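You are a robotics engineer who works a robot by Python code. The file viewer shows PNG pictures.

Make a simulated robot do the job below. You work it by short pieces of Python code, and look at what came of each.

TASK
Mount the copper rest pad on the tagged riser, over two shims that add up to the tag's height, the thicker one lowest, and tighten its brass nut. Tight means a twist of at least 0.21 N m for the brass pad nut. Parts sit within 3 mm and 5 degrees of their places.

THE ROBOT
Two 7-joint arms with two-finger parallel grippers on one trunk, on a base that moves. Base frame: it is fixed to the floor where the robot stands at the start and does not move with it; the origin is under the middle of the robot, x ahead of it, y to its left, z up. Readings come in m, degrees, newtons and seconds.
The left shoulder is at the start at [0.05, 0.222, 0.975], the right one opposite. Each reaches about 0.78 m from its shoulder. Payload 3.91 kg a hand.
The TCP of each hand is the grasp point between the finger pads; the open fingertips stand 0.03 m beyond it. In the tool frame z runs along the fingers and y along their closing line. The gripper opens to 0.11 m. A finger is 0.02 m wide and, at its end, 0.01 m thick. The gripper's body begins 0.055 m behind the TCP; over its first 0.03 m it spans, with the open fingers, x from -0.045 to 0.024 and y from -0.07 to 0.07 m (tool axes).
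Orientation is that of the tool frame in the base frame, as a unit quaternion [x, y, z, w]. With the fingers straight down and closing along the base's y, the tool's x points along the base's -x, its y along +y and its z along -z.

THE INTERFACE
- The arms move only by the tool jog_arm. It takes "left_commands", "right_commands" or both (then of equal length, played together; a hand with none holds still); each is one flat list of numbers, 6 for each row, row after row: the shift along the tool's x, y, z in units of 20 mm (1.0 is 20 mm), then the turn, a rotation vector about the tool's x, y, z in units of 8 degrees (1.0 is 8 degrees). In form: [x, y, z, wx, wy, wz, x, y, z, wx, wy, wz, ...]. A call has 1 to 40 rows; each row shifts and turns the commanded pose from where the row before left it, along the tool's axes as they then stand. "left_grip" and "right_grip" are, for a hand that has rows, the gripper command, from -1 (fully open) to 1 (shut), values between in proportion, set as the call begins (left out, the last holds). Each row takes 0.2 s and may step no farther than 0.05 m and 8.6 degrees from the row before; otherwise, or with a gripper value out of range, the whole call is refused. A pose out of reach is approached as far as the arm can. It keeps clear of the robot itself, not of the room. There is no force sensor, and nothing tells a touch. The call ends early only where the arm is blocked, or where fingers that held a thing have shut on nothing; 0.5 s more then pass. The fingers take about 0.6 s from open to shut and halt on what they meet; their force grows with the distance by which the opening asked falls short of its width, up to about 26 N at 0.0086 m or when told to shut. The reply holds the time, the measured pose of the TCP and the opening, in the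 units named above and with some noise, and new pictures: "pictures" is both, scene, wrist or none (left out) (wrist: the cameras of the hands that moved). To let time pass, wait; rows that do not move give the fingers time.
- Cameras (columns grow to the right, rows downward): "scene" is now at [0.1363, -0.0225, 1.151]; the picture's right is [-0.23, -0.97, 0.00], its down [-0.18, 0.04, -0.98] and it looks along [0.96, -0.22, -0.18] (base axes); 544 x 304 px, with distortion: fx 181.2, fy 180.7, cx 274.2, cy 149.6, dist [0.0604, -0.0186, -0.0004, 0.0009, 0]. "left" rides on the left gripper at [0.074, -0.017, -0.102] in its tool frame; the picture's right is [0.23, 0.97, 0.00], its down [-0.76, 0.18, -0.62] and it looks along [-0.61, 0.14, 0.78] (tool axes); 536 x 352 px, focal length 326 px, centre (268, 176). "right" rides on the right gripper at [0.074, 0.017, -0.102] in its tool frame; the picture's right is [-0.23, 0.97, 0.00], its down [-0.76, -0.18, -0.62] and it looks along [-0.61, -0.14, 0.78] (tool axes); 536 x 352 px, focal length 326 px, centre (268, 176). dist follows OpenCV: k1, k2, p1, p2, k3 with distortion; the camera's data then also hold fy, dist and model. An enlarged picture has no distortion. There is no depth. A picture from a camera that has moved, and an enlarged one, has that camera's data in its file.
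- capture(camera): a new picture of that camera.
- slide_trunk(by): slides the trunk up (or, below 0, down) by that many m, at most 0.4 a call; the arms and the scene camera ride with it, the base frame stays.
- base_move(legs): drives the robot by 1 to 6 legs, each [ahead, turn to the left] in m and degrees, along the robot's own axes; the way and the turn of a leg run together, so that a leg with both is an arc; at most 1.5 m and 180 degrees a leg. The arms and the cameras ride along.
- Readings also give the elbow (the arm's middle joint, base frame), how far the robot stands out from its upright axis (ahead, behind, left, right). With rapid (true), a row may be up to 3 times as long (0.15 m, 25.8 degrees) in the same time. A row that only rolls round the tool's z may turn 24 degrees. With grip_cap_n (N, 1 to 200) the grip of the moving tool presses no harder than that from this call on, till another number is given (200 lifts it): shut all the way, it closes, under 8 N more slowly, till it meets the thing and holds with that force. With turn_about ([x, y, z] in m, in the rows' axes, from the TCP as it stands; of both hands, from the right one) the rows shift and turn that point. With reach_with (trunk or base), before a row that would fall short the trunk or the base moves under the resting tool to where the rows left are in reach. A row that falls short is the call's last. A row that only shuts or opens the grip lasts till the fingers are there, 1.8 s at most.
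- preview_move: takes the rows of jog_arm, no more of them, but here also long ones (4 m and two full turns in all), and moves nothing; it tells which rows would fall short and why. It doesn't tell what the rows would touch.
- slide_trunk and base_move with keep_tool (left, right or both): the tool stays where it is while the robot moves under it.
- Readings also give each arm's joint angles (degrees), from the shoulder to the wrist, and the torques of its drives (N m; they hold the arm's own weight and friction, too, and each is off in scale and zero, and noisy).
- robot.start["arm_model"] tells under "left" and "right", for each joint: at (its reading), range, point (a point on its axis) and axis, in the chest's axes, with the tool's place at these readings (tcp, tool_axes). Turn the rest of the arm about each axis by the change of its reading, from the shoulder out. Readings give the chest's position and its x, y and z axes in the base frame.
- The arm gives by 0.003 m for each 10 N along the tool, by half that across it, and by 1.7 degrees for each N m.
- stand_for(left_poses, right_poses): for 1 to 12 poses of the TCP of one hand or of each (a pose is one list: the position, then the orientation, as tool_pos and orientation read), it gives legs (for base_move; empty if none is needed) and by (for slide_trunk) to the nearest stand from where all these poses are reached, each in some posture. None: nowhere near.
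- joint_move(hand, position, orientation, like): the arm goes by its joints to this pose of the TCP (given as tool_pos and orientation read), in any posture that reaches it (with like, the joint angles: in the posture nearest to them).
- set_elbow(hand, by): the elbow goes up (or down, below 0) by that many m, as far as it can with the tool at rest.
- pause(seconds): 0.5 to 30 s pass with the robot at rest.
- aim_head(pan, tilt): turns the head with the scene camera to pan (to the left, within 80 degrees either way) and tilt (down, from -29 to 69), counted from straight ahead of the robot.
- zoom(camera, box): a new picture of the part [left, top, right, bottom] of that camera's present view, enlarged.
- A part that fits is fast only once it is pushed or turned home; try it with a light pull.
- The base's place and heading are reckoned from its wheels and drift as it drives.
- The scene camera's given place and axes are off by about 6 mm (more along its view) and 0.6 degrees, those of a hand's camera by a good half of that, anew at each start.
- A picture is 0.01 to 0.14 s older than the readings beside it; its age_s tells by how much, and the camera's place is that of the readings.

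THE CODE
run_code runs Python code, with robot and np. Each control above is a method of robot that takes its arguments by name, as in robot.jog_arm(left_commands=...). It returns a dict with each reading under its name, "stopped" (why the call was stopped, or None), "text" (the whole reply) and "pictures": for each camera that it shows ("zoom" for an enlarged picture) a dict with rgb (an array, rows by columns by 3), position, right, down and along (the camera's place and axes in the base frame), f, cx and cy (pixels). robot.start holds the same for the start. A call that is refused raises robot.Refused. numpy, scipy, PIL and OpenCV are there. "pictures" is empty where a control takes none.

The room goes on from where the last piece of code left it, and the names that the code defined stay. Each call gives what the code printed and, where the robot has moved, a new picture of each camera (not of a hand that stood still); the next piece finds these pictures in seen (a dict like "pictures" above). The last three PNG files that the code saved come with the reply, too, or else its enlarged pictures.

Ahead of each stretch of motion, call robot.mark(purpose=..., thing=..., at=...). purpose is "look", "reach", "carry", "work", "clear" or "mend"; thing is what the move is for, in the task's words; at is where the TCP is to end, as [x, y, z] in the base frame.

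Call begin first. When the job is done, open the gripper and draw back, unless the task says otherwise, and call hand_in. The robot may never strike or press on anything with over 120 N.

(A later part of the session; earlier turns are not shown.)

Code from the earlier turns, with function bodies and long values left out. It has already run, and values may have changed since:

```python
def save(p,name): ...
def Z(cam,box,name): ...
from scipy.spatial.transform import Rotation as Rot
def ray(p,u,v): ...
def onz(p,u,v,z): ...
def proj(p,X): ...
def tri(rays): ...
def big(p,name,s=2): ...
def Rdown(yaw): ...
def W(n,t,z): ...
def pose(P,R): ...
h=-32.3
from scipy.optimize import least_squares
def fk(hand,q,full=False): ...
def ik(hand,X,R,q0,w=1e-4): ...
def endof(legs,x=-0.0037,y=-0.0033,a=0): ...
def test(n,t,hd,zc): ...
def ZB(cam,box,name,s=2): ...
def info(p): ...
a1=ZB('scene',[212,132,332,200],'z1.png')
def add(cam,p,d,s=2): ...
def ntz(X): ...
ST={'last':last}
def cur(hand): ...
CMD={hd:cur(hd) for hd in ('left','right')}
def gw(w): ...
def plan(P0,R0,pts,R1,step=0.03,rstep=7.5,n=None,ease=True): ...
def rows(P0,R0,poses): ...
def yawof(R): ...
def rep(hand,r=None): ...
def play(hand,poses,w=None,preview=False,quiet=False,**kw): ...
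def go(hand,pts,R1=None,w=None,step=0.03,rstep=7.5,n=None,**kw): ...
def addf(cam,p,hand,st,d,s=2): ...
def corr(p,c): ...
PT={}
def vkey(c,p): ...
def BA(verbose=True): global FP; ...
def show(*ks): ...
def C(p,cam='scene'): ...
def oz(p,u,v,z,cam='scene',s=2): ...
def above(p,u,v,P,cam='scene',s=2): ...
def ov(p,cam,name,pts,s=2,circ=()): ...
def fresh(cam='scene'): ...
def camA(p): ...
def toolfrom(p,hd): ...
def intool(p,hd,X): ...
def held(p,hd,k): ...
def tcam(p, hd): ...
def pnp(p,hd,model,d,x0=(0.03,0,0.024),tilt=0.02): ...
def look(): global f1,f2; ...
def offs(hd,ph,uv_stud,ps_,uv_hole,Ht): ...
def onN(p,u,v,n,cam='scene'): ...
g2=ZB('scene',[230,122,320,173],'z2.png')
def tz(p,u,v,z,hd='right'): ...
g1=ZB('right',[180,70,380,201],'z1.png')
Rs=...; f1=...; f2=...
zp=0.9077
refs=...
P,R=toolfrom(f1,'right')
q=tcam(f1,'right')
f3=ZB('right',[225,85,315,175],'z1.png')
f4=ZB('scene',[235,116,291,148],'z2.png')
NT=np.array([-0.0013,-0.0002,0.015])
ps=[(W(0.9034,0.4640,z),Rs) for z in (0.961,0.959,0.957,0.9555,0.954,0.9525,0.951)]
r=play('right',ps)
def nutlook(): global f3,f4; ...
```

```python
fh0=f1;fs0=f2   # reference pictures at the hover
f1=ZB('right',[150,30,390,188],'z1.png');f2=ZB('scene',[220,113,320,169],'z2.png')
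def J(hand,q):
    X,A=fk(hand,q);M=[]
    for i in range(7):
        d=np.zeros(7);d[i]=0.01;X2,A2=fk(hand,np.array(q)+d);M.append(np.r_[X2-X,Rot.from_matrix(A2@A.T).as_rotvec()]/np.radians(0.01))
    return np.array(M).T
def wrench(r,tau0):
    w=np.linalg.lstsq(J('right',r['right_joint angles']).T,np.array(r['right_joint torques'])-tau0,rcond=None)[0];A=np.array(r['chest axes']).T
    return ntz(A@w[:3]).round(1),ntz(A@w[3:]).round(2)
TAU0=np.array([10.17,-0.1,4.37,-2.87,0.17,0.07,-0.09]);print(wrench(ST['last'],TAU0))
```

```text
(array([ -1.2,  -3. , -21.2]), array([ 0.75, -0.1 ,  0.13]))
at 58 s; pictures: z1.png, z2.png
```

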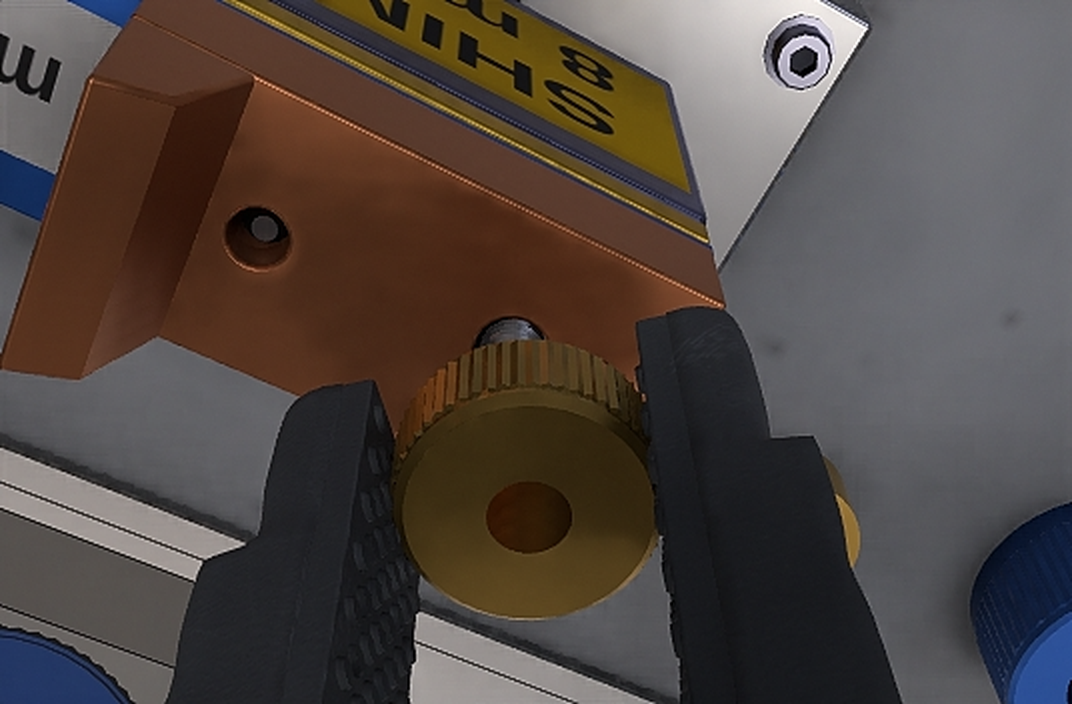

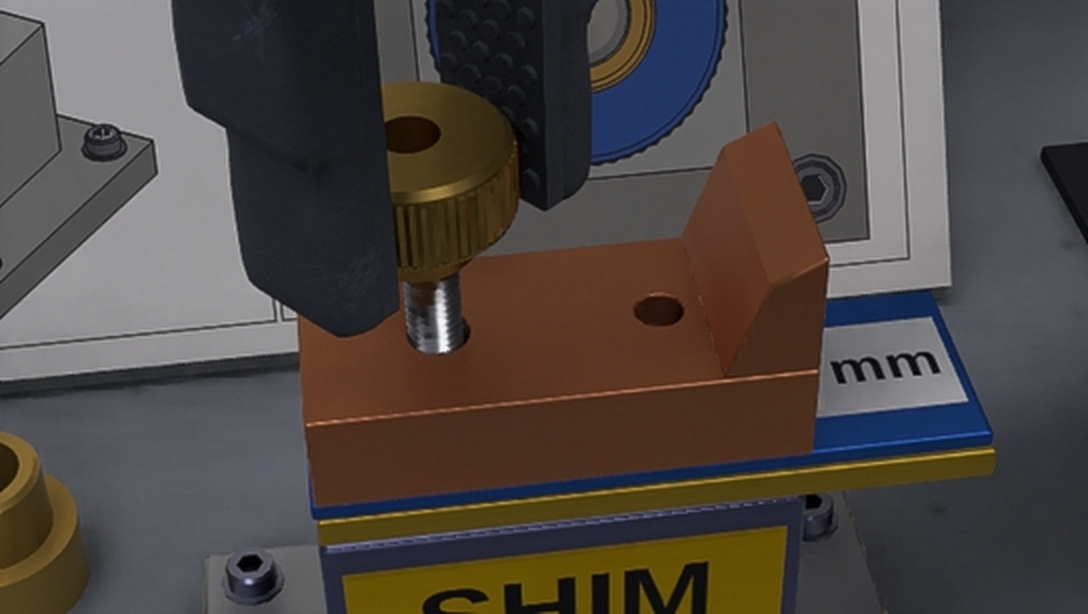

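```python
REF=dict(zip(('FL','S','dow','fF','fB','sc'),[x for x,_ in refs]));REF['sc']=oz(fh0,806,61,0.8355,'right')
def nutpos(ph,d,ps_,uvn,uvS):
    P,R=toolfrom(ph,'right');q=tcam(ph,'right');sc=dict(C(ps_));sc['position']=sc['position']+REF['S']-oz(ps_,*uvS,zp)
    def f(x):
        Rx=Rot.from_rotvec(x[3:])*R
        return np.r_[np.concatenate([proj(q,Rx.inv().apply(REF[k]-x[:3]))[0]-np.array(uv)/2 for k,uv in d.items()]),3*(proj(sc,x[:3]+Rx.apply(NT))[0]-np.array(uvn)/2),x[3:]/0.002]
    s=least_squares(f,np.r_[P,0,0,0]);Rx=Rot.from_rotvec(s.x[3:])*R;o=ntz(s.x[:3]+Rx.apply(NT+[0,0,.018])-PT['studT'])*1000
    print('tcp',ntz(s.x[:3]).round(4),'nut bottom - stud tip, mm',o.round(2),'rms',np.sqrt(np.mean(s.fun**2)).round(2));return o
nutpos(fh0,{'FL':(731,293),'S':(279,226),'dow':(284,216),'fF':(121,68),'sc':(806,61)},fs0,(416,96),(658,309))
nutpos(f1,{'FL':(725,305),'S':(258,239),'dow':(264,228),'fF':(91,79),'sc':(802,61)},f4,(438,120),(879,427))
```

```text
tcp [0.902  0.4637 0.9627] nut bottom - stud tip, mm [-0.38  0.19  6.04] rms 0.38
tcp [0.902  0.4653 0.957 ] nut bottom - stud tip, mm [-0.21  1.97  0.27] rms 0.7
at 58 s; pictures: none, as the robot has not moved
```

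```python
robot.mark(purpose='mend',thing='brass pad nut',at=W(0.9035,0.4622,0.954).tolist())
ps=[(W(0.9035,t,z),Rs) for t,z in ((0.4638,0.956),(0.4628,0.9595),(0.4622,0.9605),(0.4622,0.959),(0.4622,0.957),(0.4622,0.9555),(0.4622,0.954))]
r=play('right',ps);print(wrench(r,TAU0))
f1=ZB('right',[150,30,390,188],'z1.png');f4=ZB('scene',[235,119,291,151],'z2.png')
```

```text
right t 59.5 stopped None ntz [0.9017 0.4602 0.9589] cmd [0.9035 0.4622 0.954 ] yaw 40.32 zax [-0.002  0.003 -1.   ] w 0.0267 
 q [117.8, 44.0, -83.3, 121.2, -58.8, 100.8, -115.5] tau [6.69, -0.12, 2.4, -1.32, -0.47, -0.02, -0.1] chest [0.7262, 0.0921, 0.9749] elbow [0.959 0.184 1.082]
(array([  1.6,  -1. , -13.2]), array([ 0.72, -0.12,  0.2 ]))
at 60 s; pictures: scene, z1.png, z2.png
```

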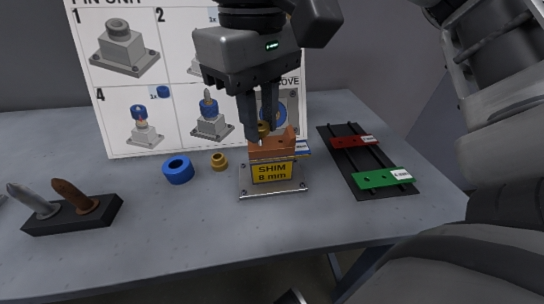

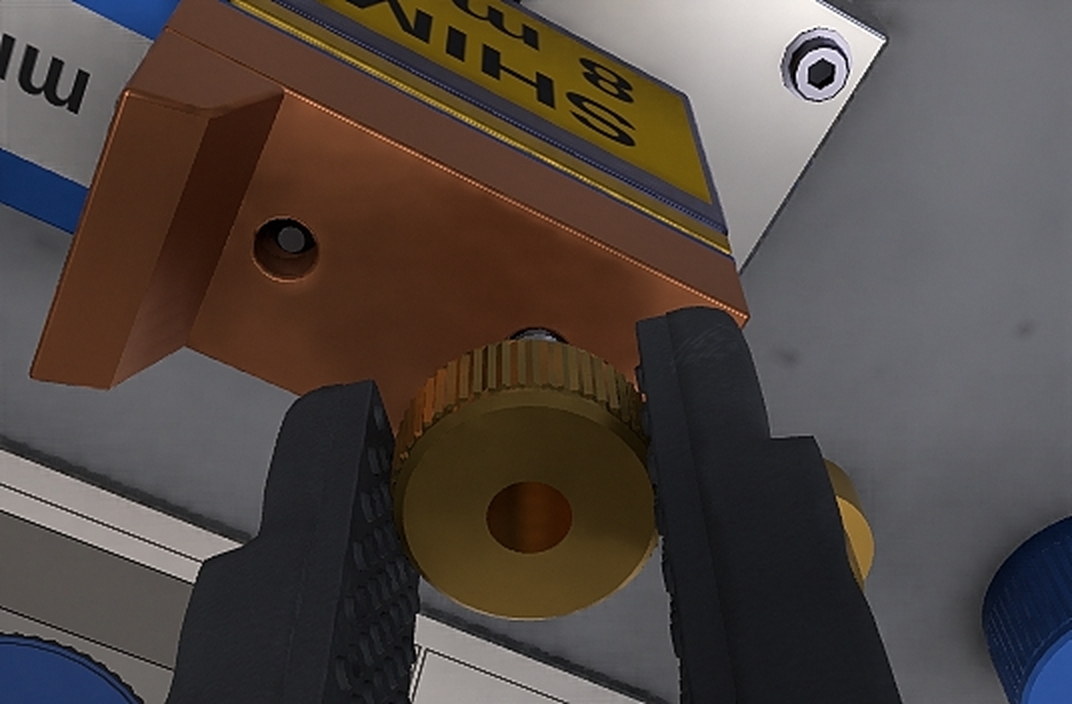

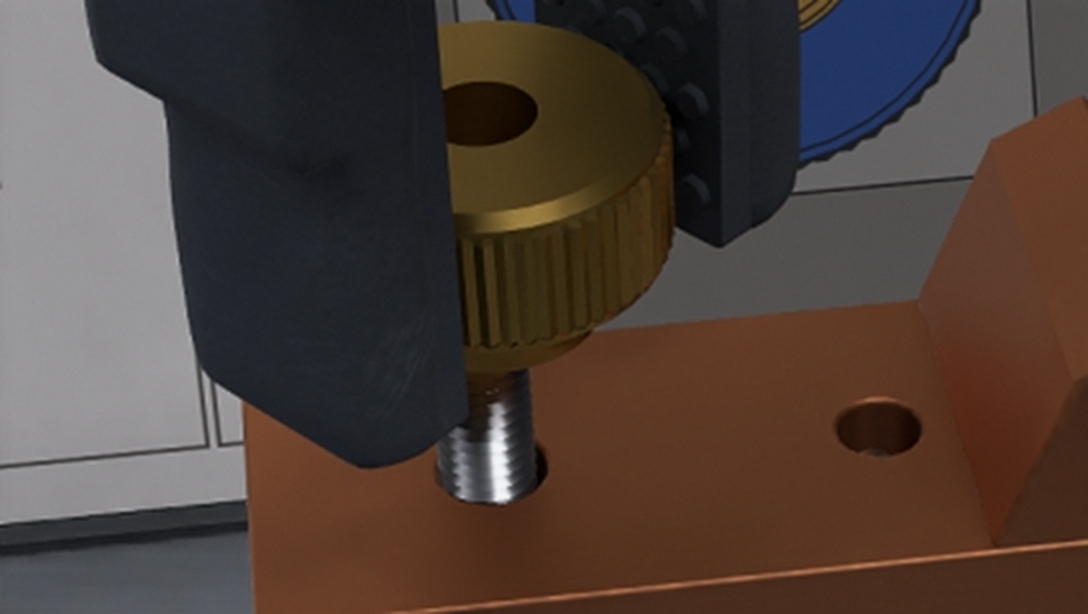

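```python
o=nutpos(f1,{'FL':(749,317),'S':(286,249),'dow':(291,238),'fF':(125,91),'fB':(30,378),'sc':(820,74)},f4,(479,113.5),(878,427))
ps=[(W(0.9036,t,z),Rs) for t,z in ((0.4626,0.9555),(0.4630,0.956),(0.4634,0.956),(0.4634,0.9555))]
r=play('right',ps);print(wrench(r,TAU0))
f1=ZB('right',[150,30,390,188],'z1.png');f4=ZB('scene',[235,119,291,151],'z2.png')
```

```text
tcp [0.9023 0.4621 0.9571] nut bottom - stud tip, mm [-0.05 -1.32  0.42] rms 0.81
right t 60.7 stopped None ntz [0.9028 0.4626 0.9566] cmd [0.9036 0.4634 0.9555] yaw 40.32 zax [-0.003  0.    -1.   ] w 0.0267 
 q [117.5, 43.7, -83.5, 121.2, -59.1, 100.6, -115.3] tau [9.53, 0.12, 4.37, -2.41, 0.04, 0.1, -0.05] chest [0.7267, 0.0918, 0.9747] elbow [0.961 0.185 1.083]
(array([-0.4, -1.6, -2.5]), array([ 0.43, -0.1 ,  0.05]))
at 61 s; pictures: scene, z1.png, z2.png
```

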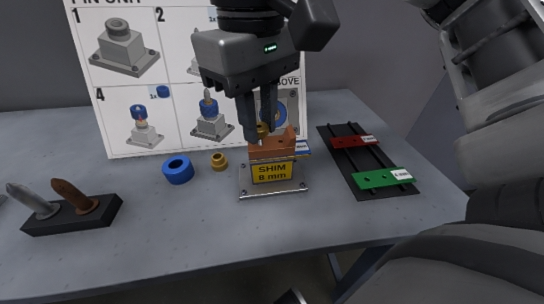

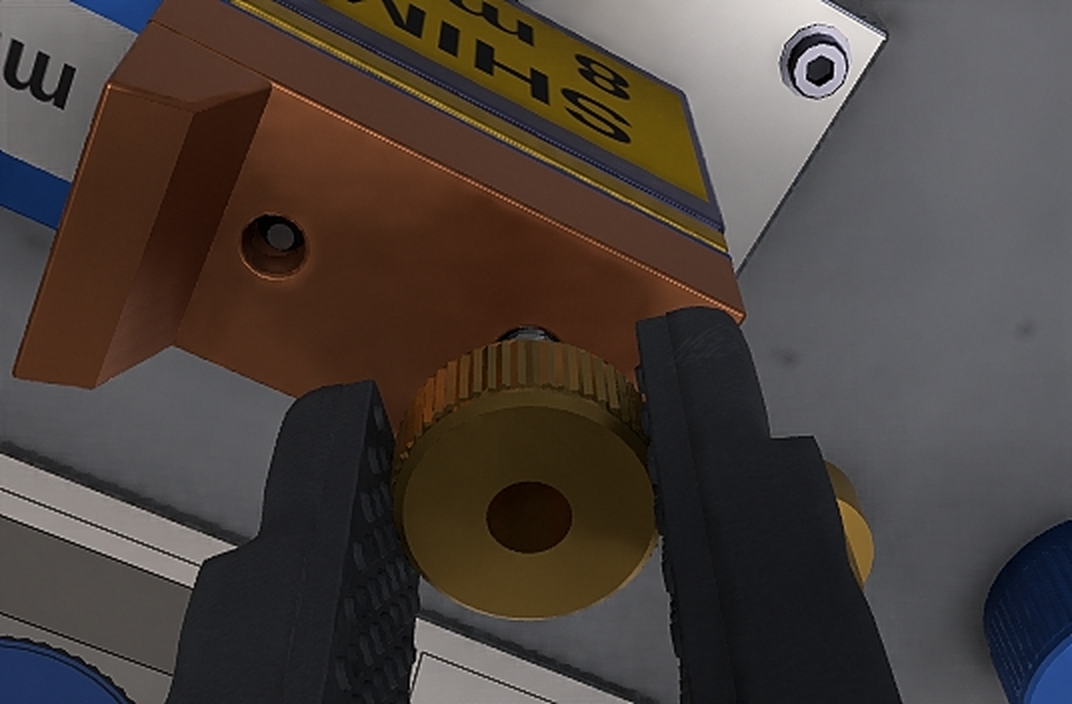

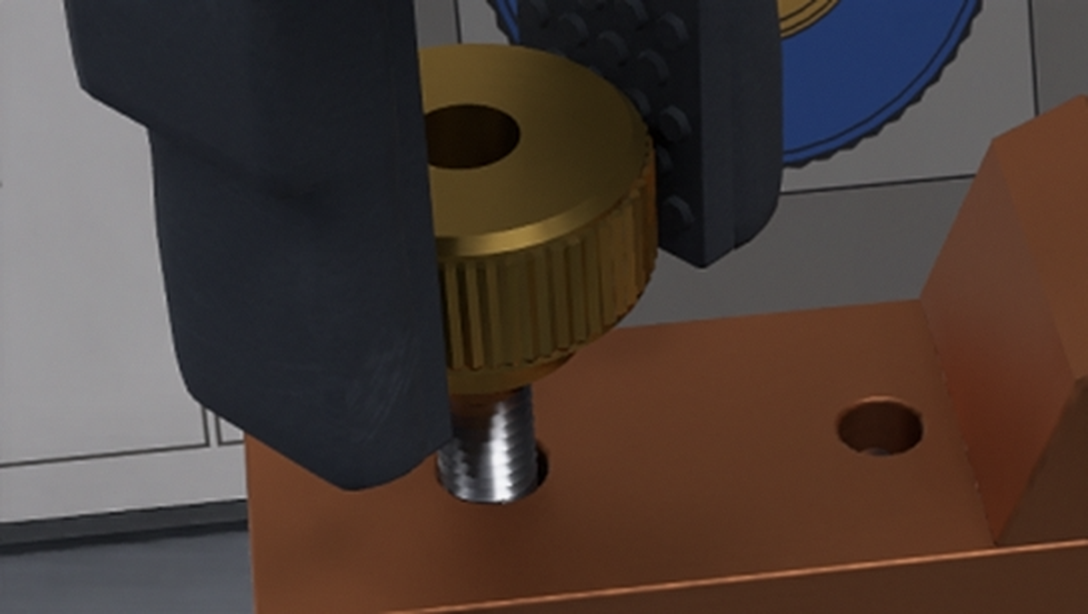

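```python
o=nutpos(f1,{'FL':(745,317),'S':(274,246),'dow':(280,235),'fF':(109,85),'fB':(13,377),'sc':(819,70)},f4,(461,136),(879,426))
robot.mark(purpose='carry',thing='brass pad nut',at=W(0.9036,0.4634,0.944).tolist())
z=0.9555
while z>0.9405:
    r=play('right',[(W(0.9036,0.4634,z-0.002),Rs),(W(0.9036,0.4634,z-0.004),Rs)]);z-=0.004
    F=wrench(r,TAU0);print(F)
    if F[0][2]<-7: break
f1=ZB('right',[150,30,390,188],'z1.png');f4=ZB('scene',[235,119,291,151],'z2.png')
```

```text
tcp [0.9031 0.4637 0.9545] nut bottom - stud tip, mm [ 0.76  0.11 -2.2 ] rms 0.86
right t 61.4 stopped None ntz [0.9035 0.4624 0.9513] cmd [0.9036 0.4634 0.9515] yaw 40.32 zax [-0.004 -0.001 -1.   ] w 0.0267 
 q [117.1, 43.8, -83.7, 121.7, -59.6, 100.3, -115.2] tau [9.68, 0.11, 4.44, -2.5, 0.06, 0.1, -0.05] chest [0.7267, 0.0918, 0.9747] elbow [0.957 0.184 1.082]
(array([-0.4, -1.4, -1.9]), array([ 0.38, -0.09,  0.04]))
right t 62.1 stopped None ntz [0.9032 0.462  0.947 ] cmd [0.9036 0.4634 0.9475] yaw 40.32 zax [-0.006  0.001 -1.   ] w 0.0266 
 q [116.6, 43.9, -83.9, 122.2, -60.1, 99.8, -114.9] tau [9.69, 0.2, 4.61, -2.14, 0.02, 0.24, -0.08] chest [0.7268, 0.0918, 0.9747] elbow [0.958 0.19  1.081]
(array([-1.1, -2.8, -2.3]), array([ 0.57, -0.26,  0.1 ]))
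right t 62.7 stopped None ntz [0.9031 0.462  0.947 ] cmd [0.9036 0.4634 0.9435] yaw 40.32 zax [-0.004  0.002 -1.   ] w 0.0267 
 q [116.4, 44.0, -83.8, 122.2, -60.3, 99.8, -115.0] tau [7.09, -0.41, 2.29, -1.43, -0.31, 0.17, -0.14] chest [0.7262, 0.0921, 0.9749] elbow [0.963 0.184 1.078]
(array([  1.2,  -0.2, -11.6]), array([ 0.26, -0.14,  0.17]))
at 63 s; pictures: scene, right, z1.png, z2.png
```

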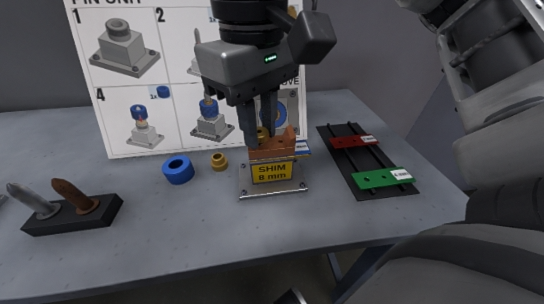

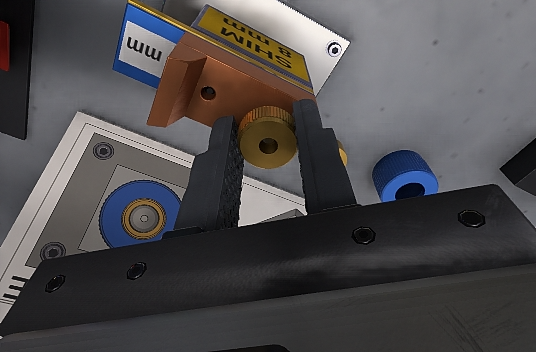

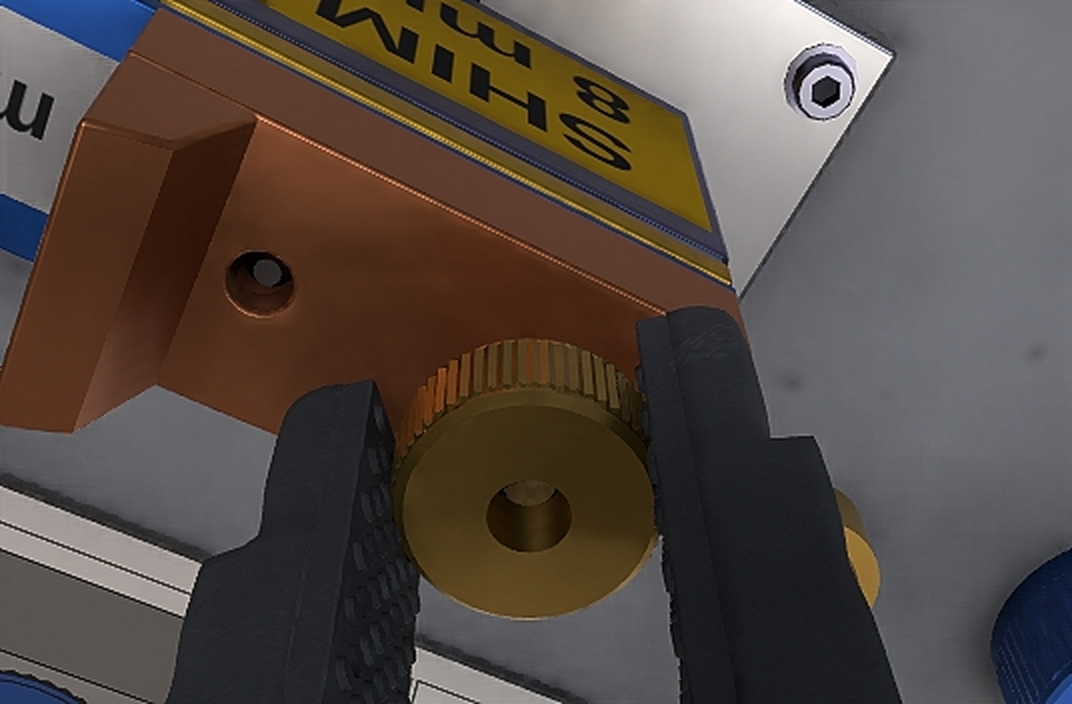

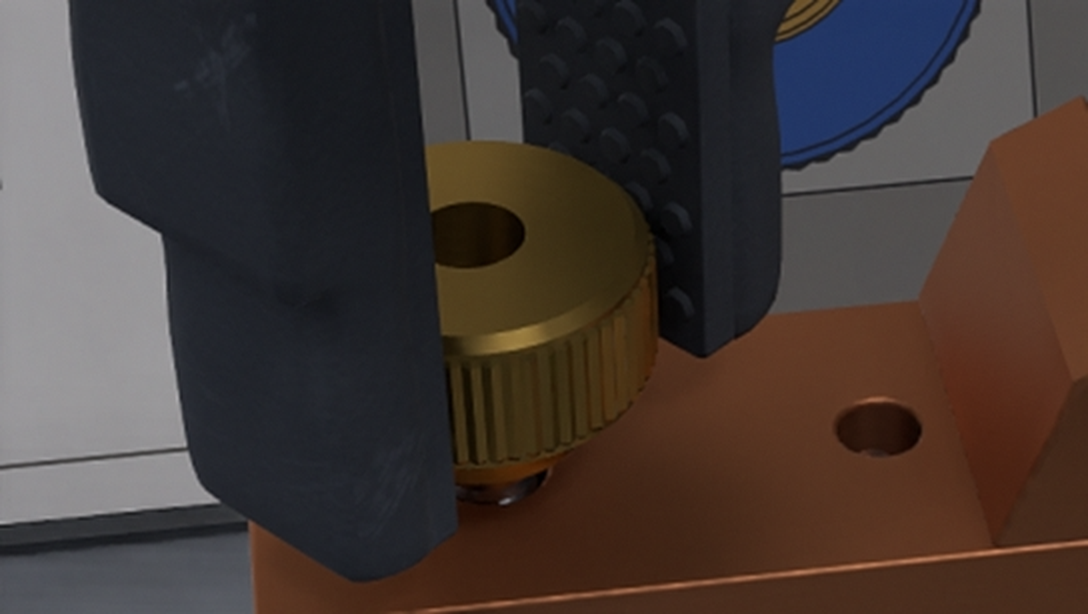

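```python
def roll(deg,step=20,about=NT,w=None,lead=(),quiet=False,**kw):
    n=int(np.ceil(abs(deg)/step-1e-9));a=np.array([about[0],about[1],0.])
    cmds=[x for dz in lead for x in (0,0,dz/0.02,0,0,0)]+[0,0,0,0,0,deg/n/8]*n
    if w is not None: kw['right_grip']=gw(w)
    r=robot.jog_arm(right_commands=[float(c) for c in cmds],turn_about=a.tolist(),**kw);ST['last']=r
    P,R=CMD['right'];R2=R*Rot.from_euler('z',deg,degrees=True);CMD['right']=(P+R.apply(a+[0,0,sum(lead)])-R2.apply(a),R2)
    if r['stopped']: print(r['text'])
    if not quiet: rep('right');print(wrench(r,TAU0))
    return r
o=nutpos(f1,{'S':(260,284),'dow':(267,272),'fF':(82,123),'sc':(826,90)},f4,(467,234.5),(878,427))
robot.mark(purpose='work',thing='brass pad nut',at=W(0.9036,0.4634,0.941).tolist())
r=roll(180,step=18)
f1=ZB('right',[150,30,390,188],'z1.png');f4=ZB('scene',[235,119,291,151],'z2.png')
```

```text
tcp [0.9025 0.4638 0.9459] nut bottom - stud tip, mm [  0.16   0.27 -10.85] rms 0.72
right t 65.1 stopped None ntz [0.9044 0.4649 0.947 ] cmd [0.9058 0.4648 0.9435] yaw -139.79 zax [ 0.005  0.004 -1.   ] w 0.0267 
 q [141.8, 41.0, -112.4, 121.9, -50.9, 83.6, 54.0] tau [8.01, -1.8, 2.81, -1.75, 0.28, 0.3, -0.03] chest [0.7267, 0.092, 0.9744] elbow [0.91  0.178 1.154]
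(array([ 0.3,  5. , -6.3]), array([-1.18,  0.13, -0.07]))
at 65 s; pictures: scene, right, z1.png, z2.png
```

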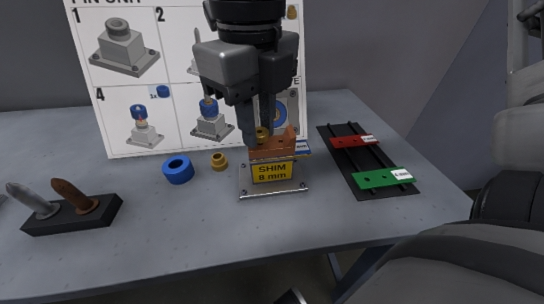

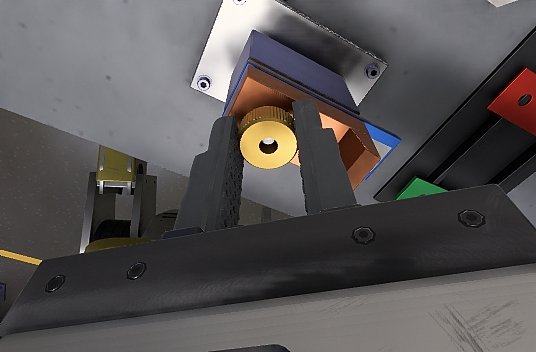

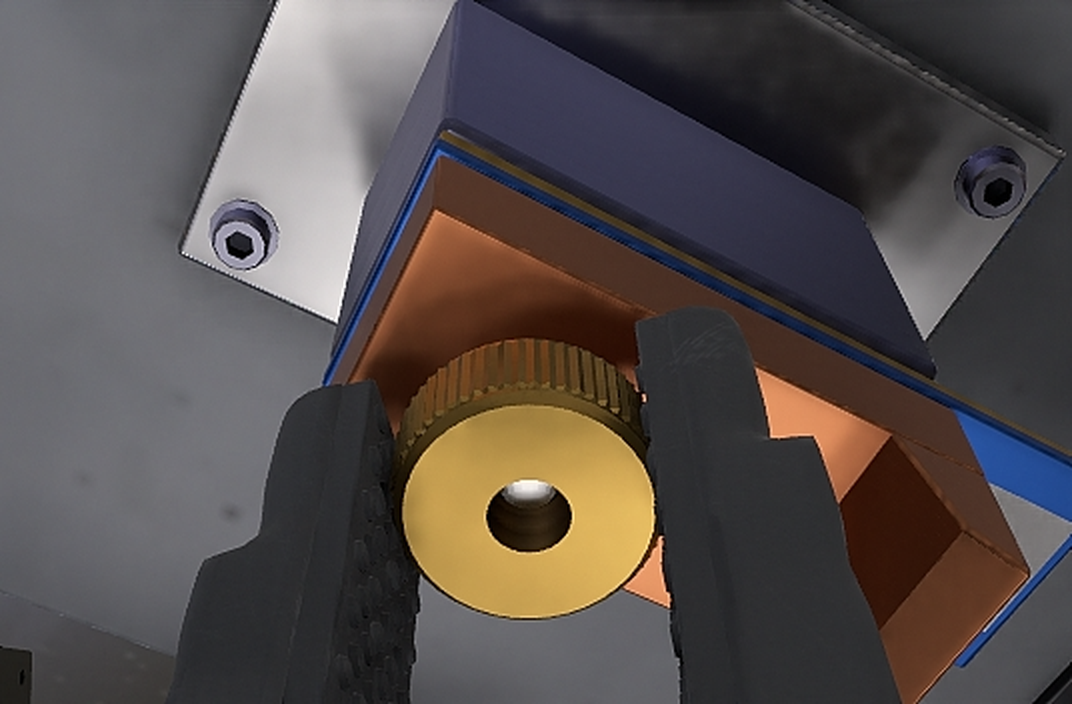

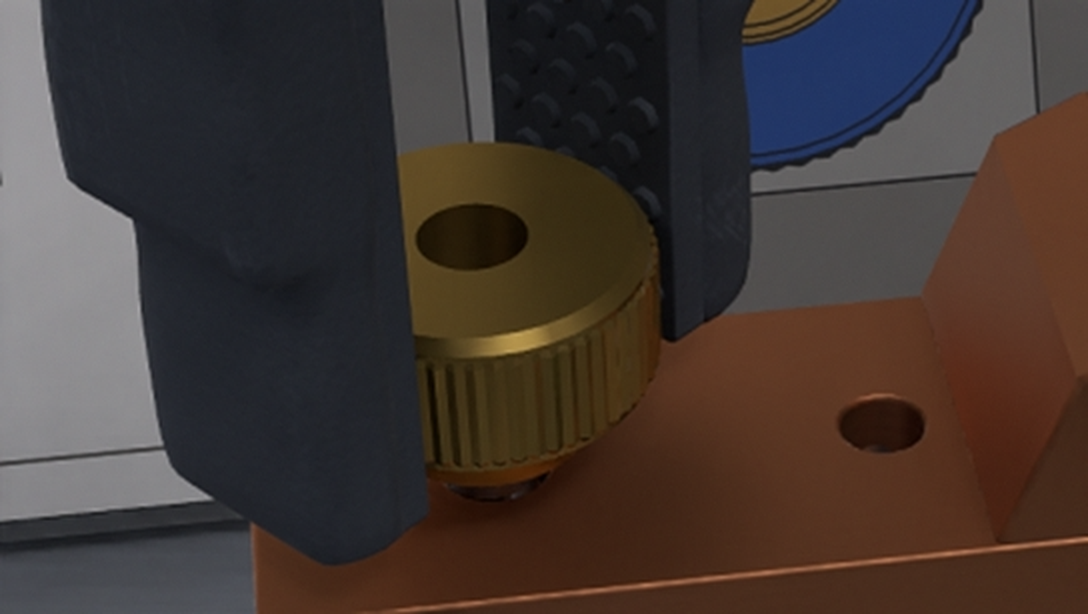

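```python
r=roll(108,step=22)
def back(deg,dz=0.001):
    P,R=CMD['right'];play('right',[(P-[0,0,dz],R)],w=0.037,quiet=True)
    assert ST['last']['right_width']>0.034,ST['last']['text']
    r=roll(-deg,step=23.5);assert not r['stopped']
    r=play('right',[CMD['right']],w=0.0,quiet=True);print('grip',r['right_width'])
f5=ZB('scene',[235,119,291,151],'z3.png')
back(320,dz=-0.001)
r=roll(320,step=23)
f1=ZB('right',[150,30,390,188],'z1.png');f4=ZB('scene',[235,119,291,151],'z2.png')
```

```text
right t 66.6 stopped None ntz [0.9045 0.4623 0.946 ] cmd [0.905  0.4628 0.9435] yaw 112.32 zax [ 0.002  0.006 -1.   ] w 0.0267 
 q [151.9, 37.5, -123.9, 122.4, -45.2, 76.9, 155.8] tau [6.23, -1.75, 2.67, -3.04, 0.28, 0.19, -0.13] chest [0.7266, 0.0919, 0.9745] elbow [0.882 0.178 1.187]
(array([ 7.1, 10.4, -6.4]), array([-1.91,  1.68,  0.23]))
right t 70.5 stopped None ntz [0.9036 0.4623 0.9459] cmd [0.9041 0.4629 0.9445] yaw 72.18 zax [-0.     0.003 -1.   ] w 0.0362 
 q [108.4, 43.3, -75.4, 122.9, -63.2, 104.4, -144.1] tau [10.51, -0.49, 4.59, -2.05, 0.17, 0.24, -0.07] chest [0.7266, 0.0918, 0.9752] elbow [0.97  0.194 1.051]
(array([-2.8, -0.8, -0.2]), array([ 0.  , -0.56, -0.01]))
grip 0.0273
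right t 75.0 stopped None ntz [0.9038 0.4611 0.9432] cmd [0.905  0.4628 0.9445] yaw 112.00 zax [ 0.001  0.002 -1.   ] w 0.0273 
 q [153.3, 36.3, -126.2, 122.9, -44.4, 75.2, 155.3] tau [11.3, -0.56, 5.63, -5.51, 0.38, 0.25, -0.13] chest [0.7268, 0.0921, 0.9766] elbow [0.876 0.18  1.198]
(array([3.8, 7.2, 9.3]), array([-1.54,  0.96,  0.04]))
at 75 s; pictures: scene, right, z3.png, z1.png, z2.png
```

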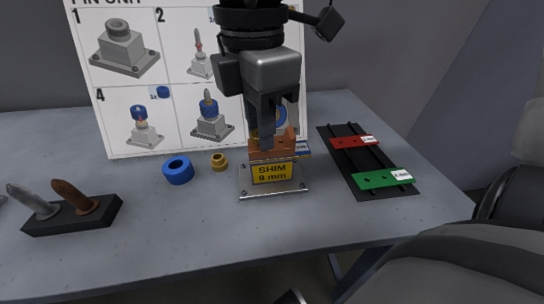

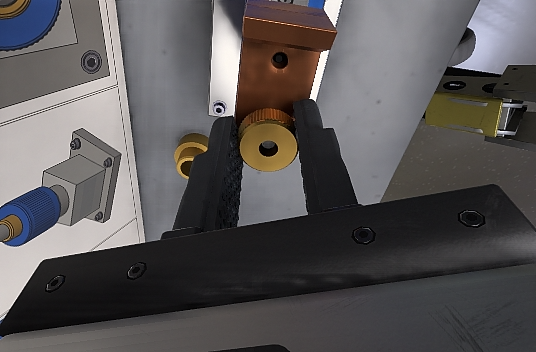

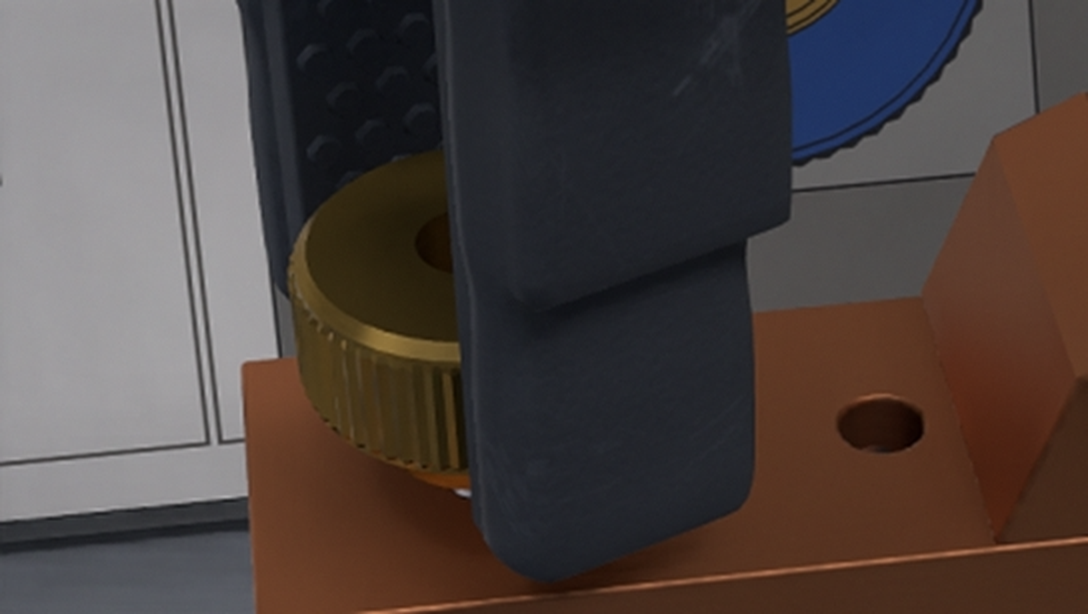

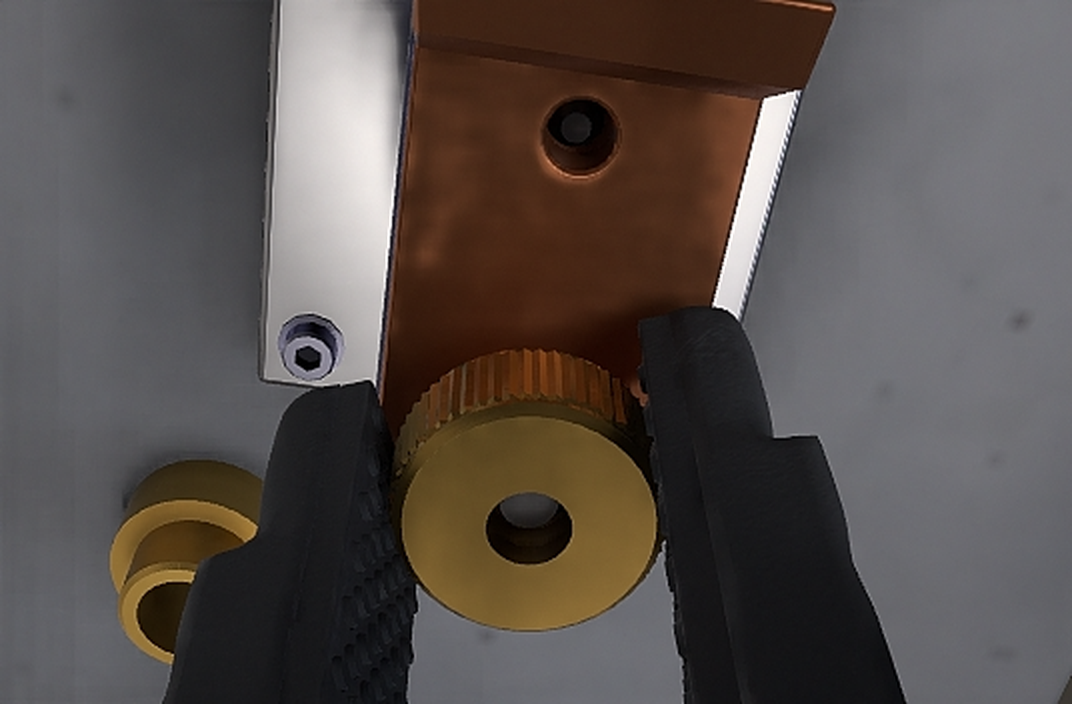

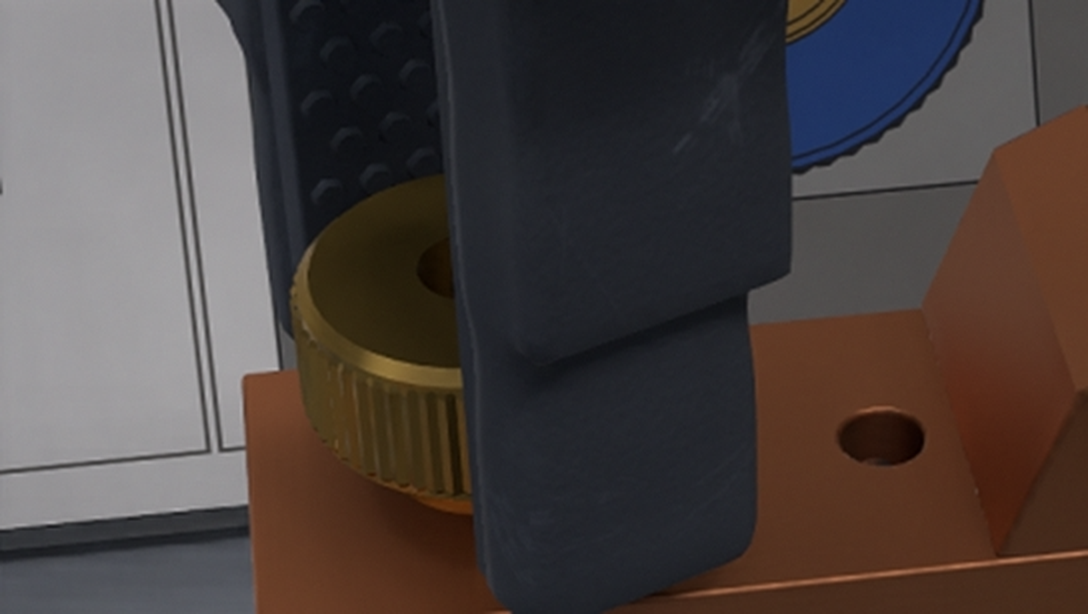

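```python
for i in range(2):
    back(320,dz=0.0)
    r=roll(320,step=23,lead=(0.0012,))
    ZB('scene',[235,119,291,151],'z%d.png'%(i+2))
    if abs(r['right_joint torques'][6]+0.1)>0.15 or r['stopped']: break
f1=ZB('right',[150,30,390,188],'z1.png')
```

```text
right t 79.7 stopped None ntz [0.9019 0.4618 0.9441] cmd [0.9041 0.4629 0.9445] yaw 72.18 zax [-0.003 -0.    -1.   ] w 0.0371 
 q [109.9, 43.2, -77.1, 122.6, -62.6, 103.7, -144.3] tau [10.52, 0.58, 4.67, -1.71, 0.01, 0.09, -0.16] chest [0.7254, 0.0923, 0.9761] elbow [0.973 0.191 1.057]
(array([-2.4, -5.3, -2.1]), array([ 1.02, -0.65,  0.06]))
grip 0.0266
right t 83.8 stopped None ntz [0.9047 0.4625 0.9425] cmd [0.905  0.4628 0.9433] yaw 111.75 zax [ 0.001  0.002 -1.   ] w 0.0262 
 q [150.9, 37.7, -123.2, 122.8, -46.0, 76.9, 157.3] tau [8.62, -1.26, 2.83, -2.74, 0.25, 0.71, -0.02] chest [0.7259, 0.0926, 0.9747] elbow [0.883 0.178 1.184]
(array([ 3.3,  3.9, -2.5]), array([-1.45,  0.62, -0.14]))
right t 87.6 stopped None ntz [0.9025 0.462  0.9438] cmd [0.9041 0.4629 0.9433] yaw 72.18 zax [-0.003  0.002 -1.   ] w 0.0365 
 q [108.6, 43.3, -75.9, 122.9, -63.1, 104.1, -144.2] tau [10.5, 0.48, 4.44, -1.8, 0.16, 0.23, -0.03] chest [0.7255, 0.092, 0.9757] elbow [0.971 0.193 1.051]
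(array([-2.7, -4.6, -1.6]), array([ 0.68, -0.59, -0.09]))
grip 0.0269
right t 91.6 stopped None ntz [0.904  0.4618 0.9417] cmd [0.905  0.4628 0.9421] yaw 112.00 zax [ 0.001  0.004 -1.   ] w 0.0268 
 q [152.0, 37.1, -124.9, 123.0, -45.4, 75.7, 155.9] tau [8.27, -1.18, 3.43, -2.41, 0.68, 0.0, -0.03] chest [0.7257, 0.0918, 0.976] elbow [0.88  0.18  1.186]
(array([ 1.1,  5.2, -4. ]), array([-0.93,  0.68, -0.09]))
at 92 s; pictures: scene, z2.png, z3.png, z1.png
```

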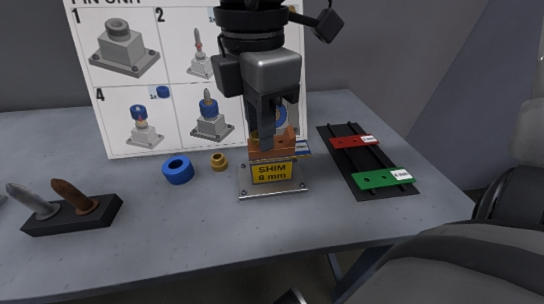

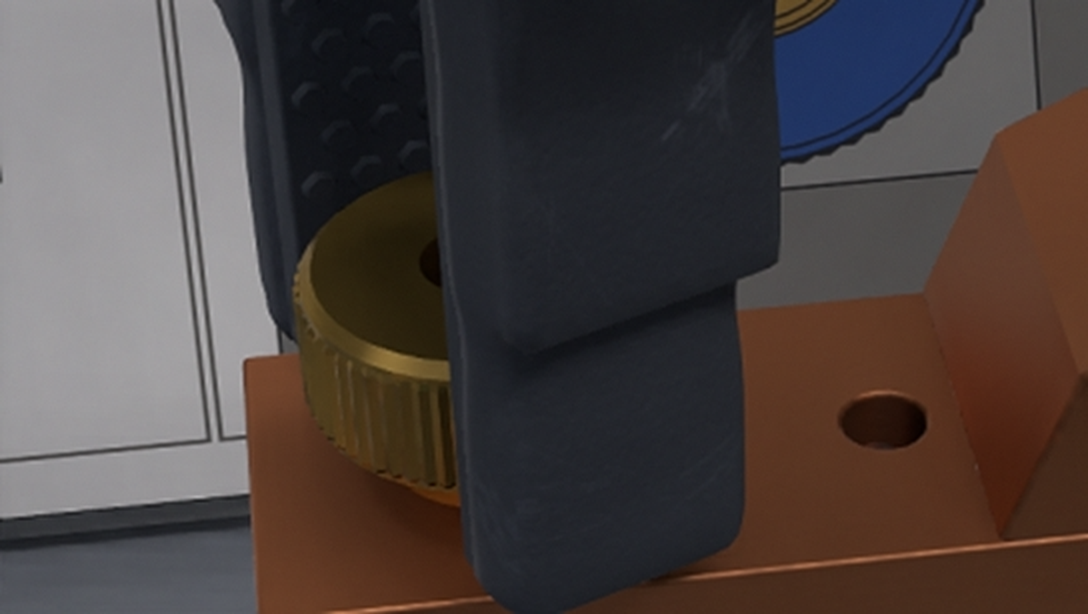

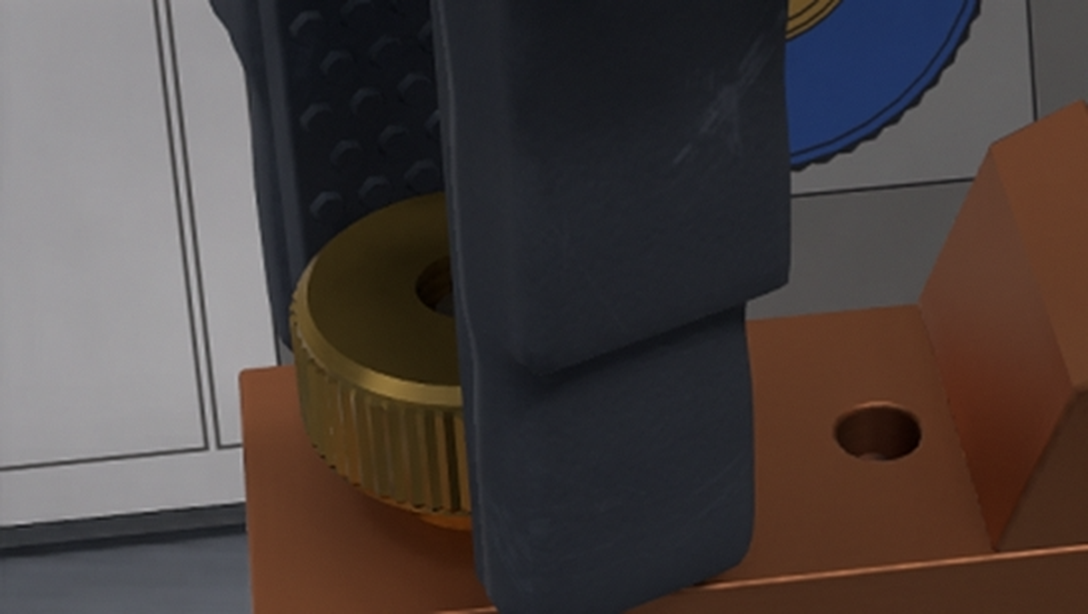

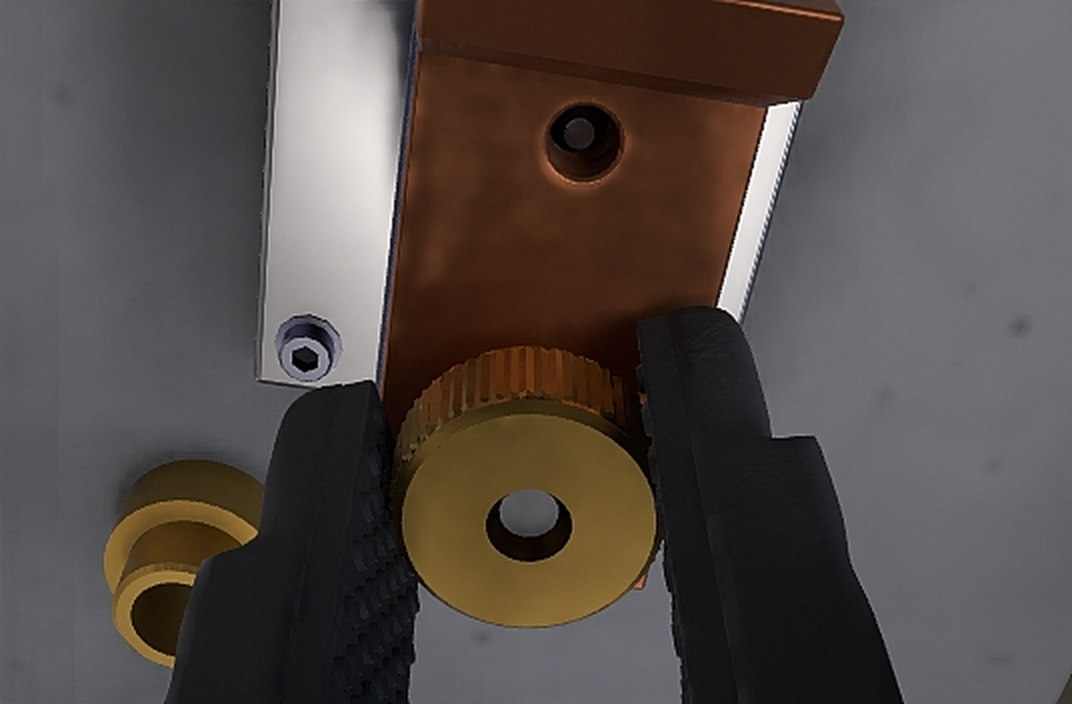

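```python
back(320,dz=0.0003)
r=roll(130,step=22,lead=(0.0008,));tot=130;log=[]
while tot<310 and r['right_joint torques'][6]<0.10 and not r['stopped']:
    r=roll(10,step=10,quiet=True);tot+=10
    print(tot,r['right_joint torques'][6],round(yawof(CMD['right'][1])-yawof(cur('right')[1]),2),r['right_width'])
rep('right')
f1=ZB('right',[150,30,390,188],'z1.png');f4=ZB('scene',[235,119,291,151],'z2.png');f3=ZB('right',[232,100,304,175],'z3.png')
```

```text
right t 95.4 stopped None ntz [0.9033 0.4623 0.9424] cmd [0.9041 0.4629 0.9418] yaw 72.54 zax [-0.001 -0.002 -1.   ] w 0.0367 
 q [105.9, 42.6, -73.1, 123.0, -64.1, 105.9, -143.3] tau [10.51, -0.01, 4.13, -1.89, 0.19, 0.22, -0.09] chest [0.7255, 0.092, 0.976] elbow [0.974 0.196 1.046]
(array([-2.6, -2.5, -1.3]), array([ 0.22, -0.59, -0.06]))
grip 0.027
right t 97.8 stopped None ntz [0.9025 0.4649 0.9419] cmd [0.9042 0.4653 0.941 ] yaw -58.19 zax [-0.004  0.001 -1.   ] w 0.027 
 q [122.6, 44.0, -92.0, 122.7, -58.9, 94.4, -19.0] tau [9.46, 0.48, 3.28, -1.88, -0.1, 0.76, -0.03] chest [0.7255, 0.0923, 0.9761] elbow [0.95  0.182 1.096]
(array([ 0.1, -4.3, -4.1]), array([ 0.22, -0.37, -0.05]))
140 -0.03 0.0 0.027
150 -0.08 0.06 0.027
160 -0.08 0.11 0.027
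170 -0.06 0.01 0.027
180 -0.04 -0.18 0.027
190 -0.14 0.04 0.027
200 -0.08 -0.11 0.027
210 -0.09 -0.28 0.027
220 0.01 -0.07 0.027
230 -0.07 -0.2 0.027
240 0.23 -0.38 0.027
right t 103.5 stopped None ntz [0.9042 0.4644 0.9413] cmd [0.906  0.4642 0.941 ] yaw -167.62 zax [-0.003  0.001 -1.   ] w 0.027 
 q [137.6, 42.1, -109.0, 122.6, -53.1, 85.1, 83.7] tau [9.47, -0.45, 3.11, -4.04, -0.73, 0.62, 0.23] chest [0.7257, 0.0931, 0.9766] elbow [0.92  0.176 1.146]
at 103 s; pictures: scene, right, z1.png, z2.png, z3.png
```

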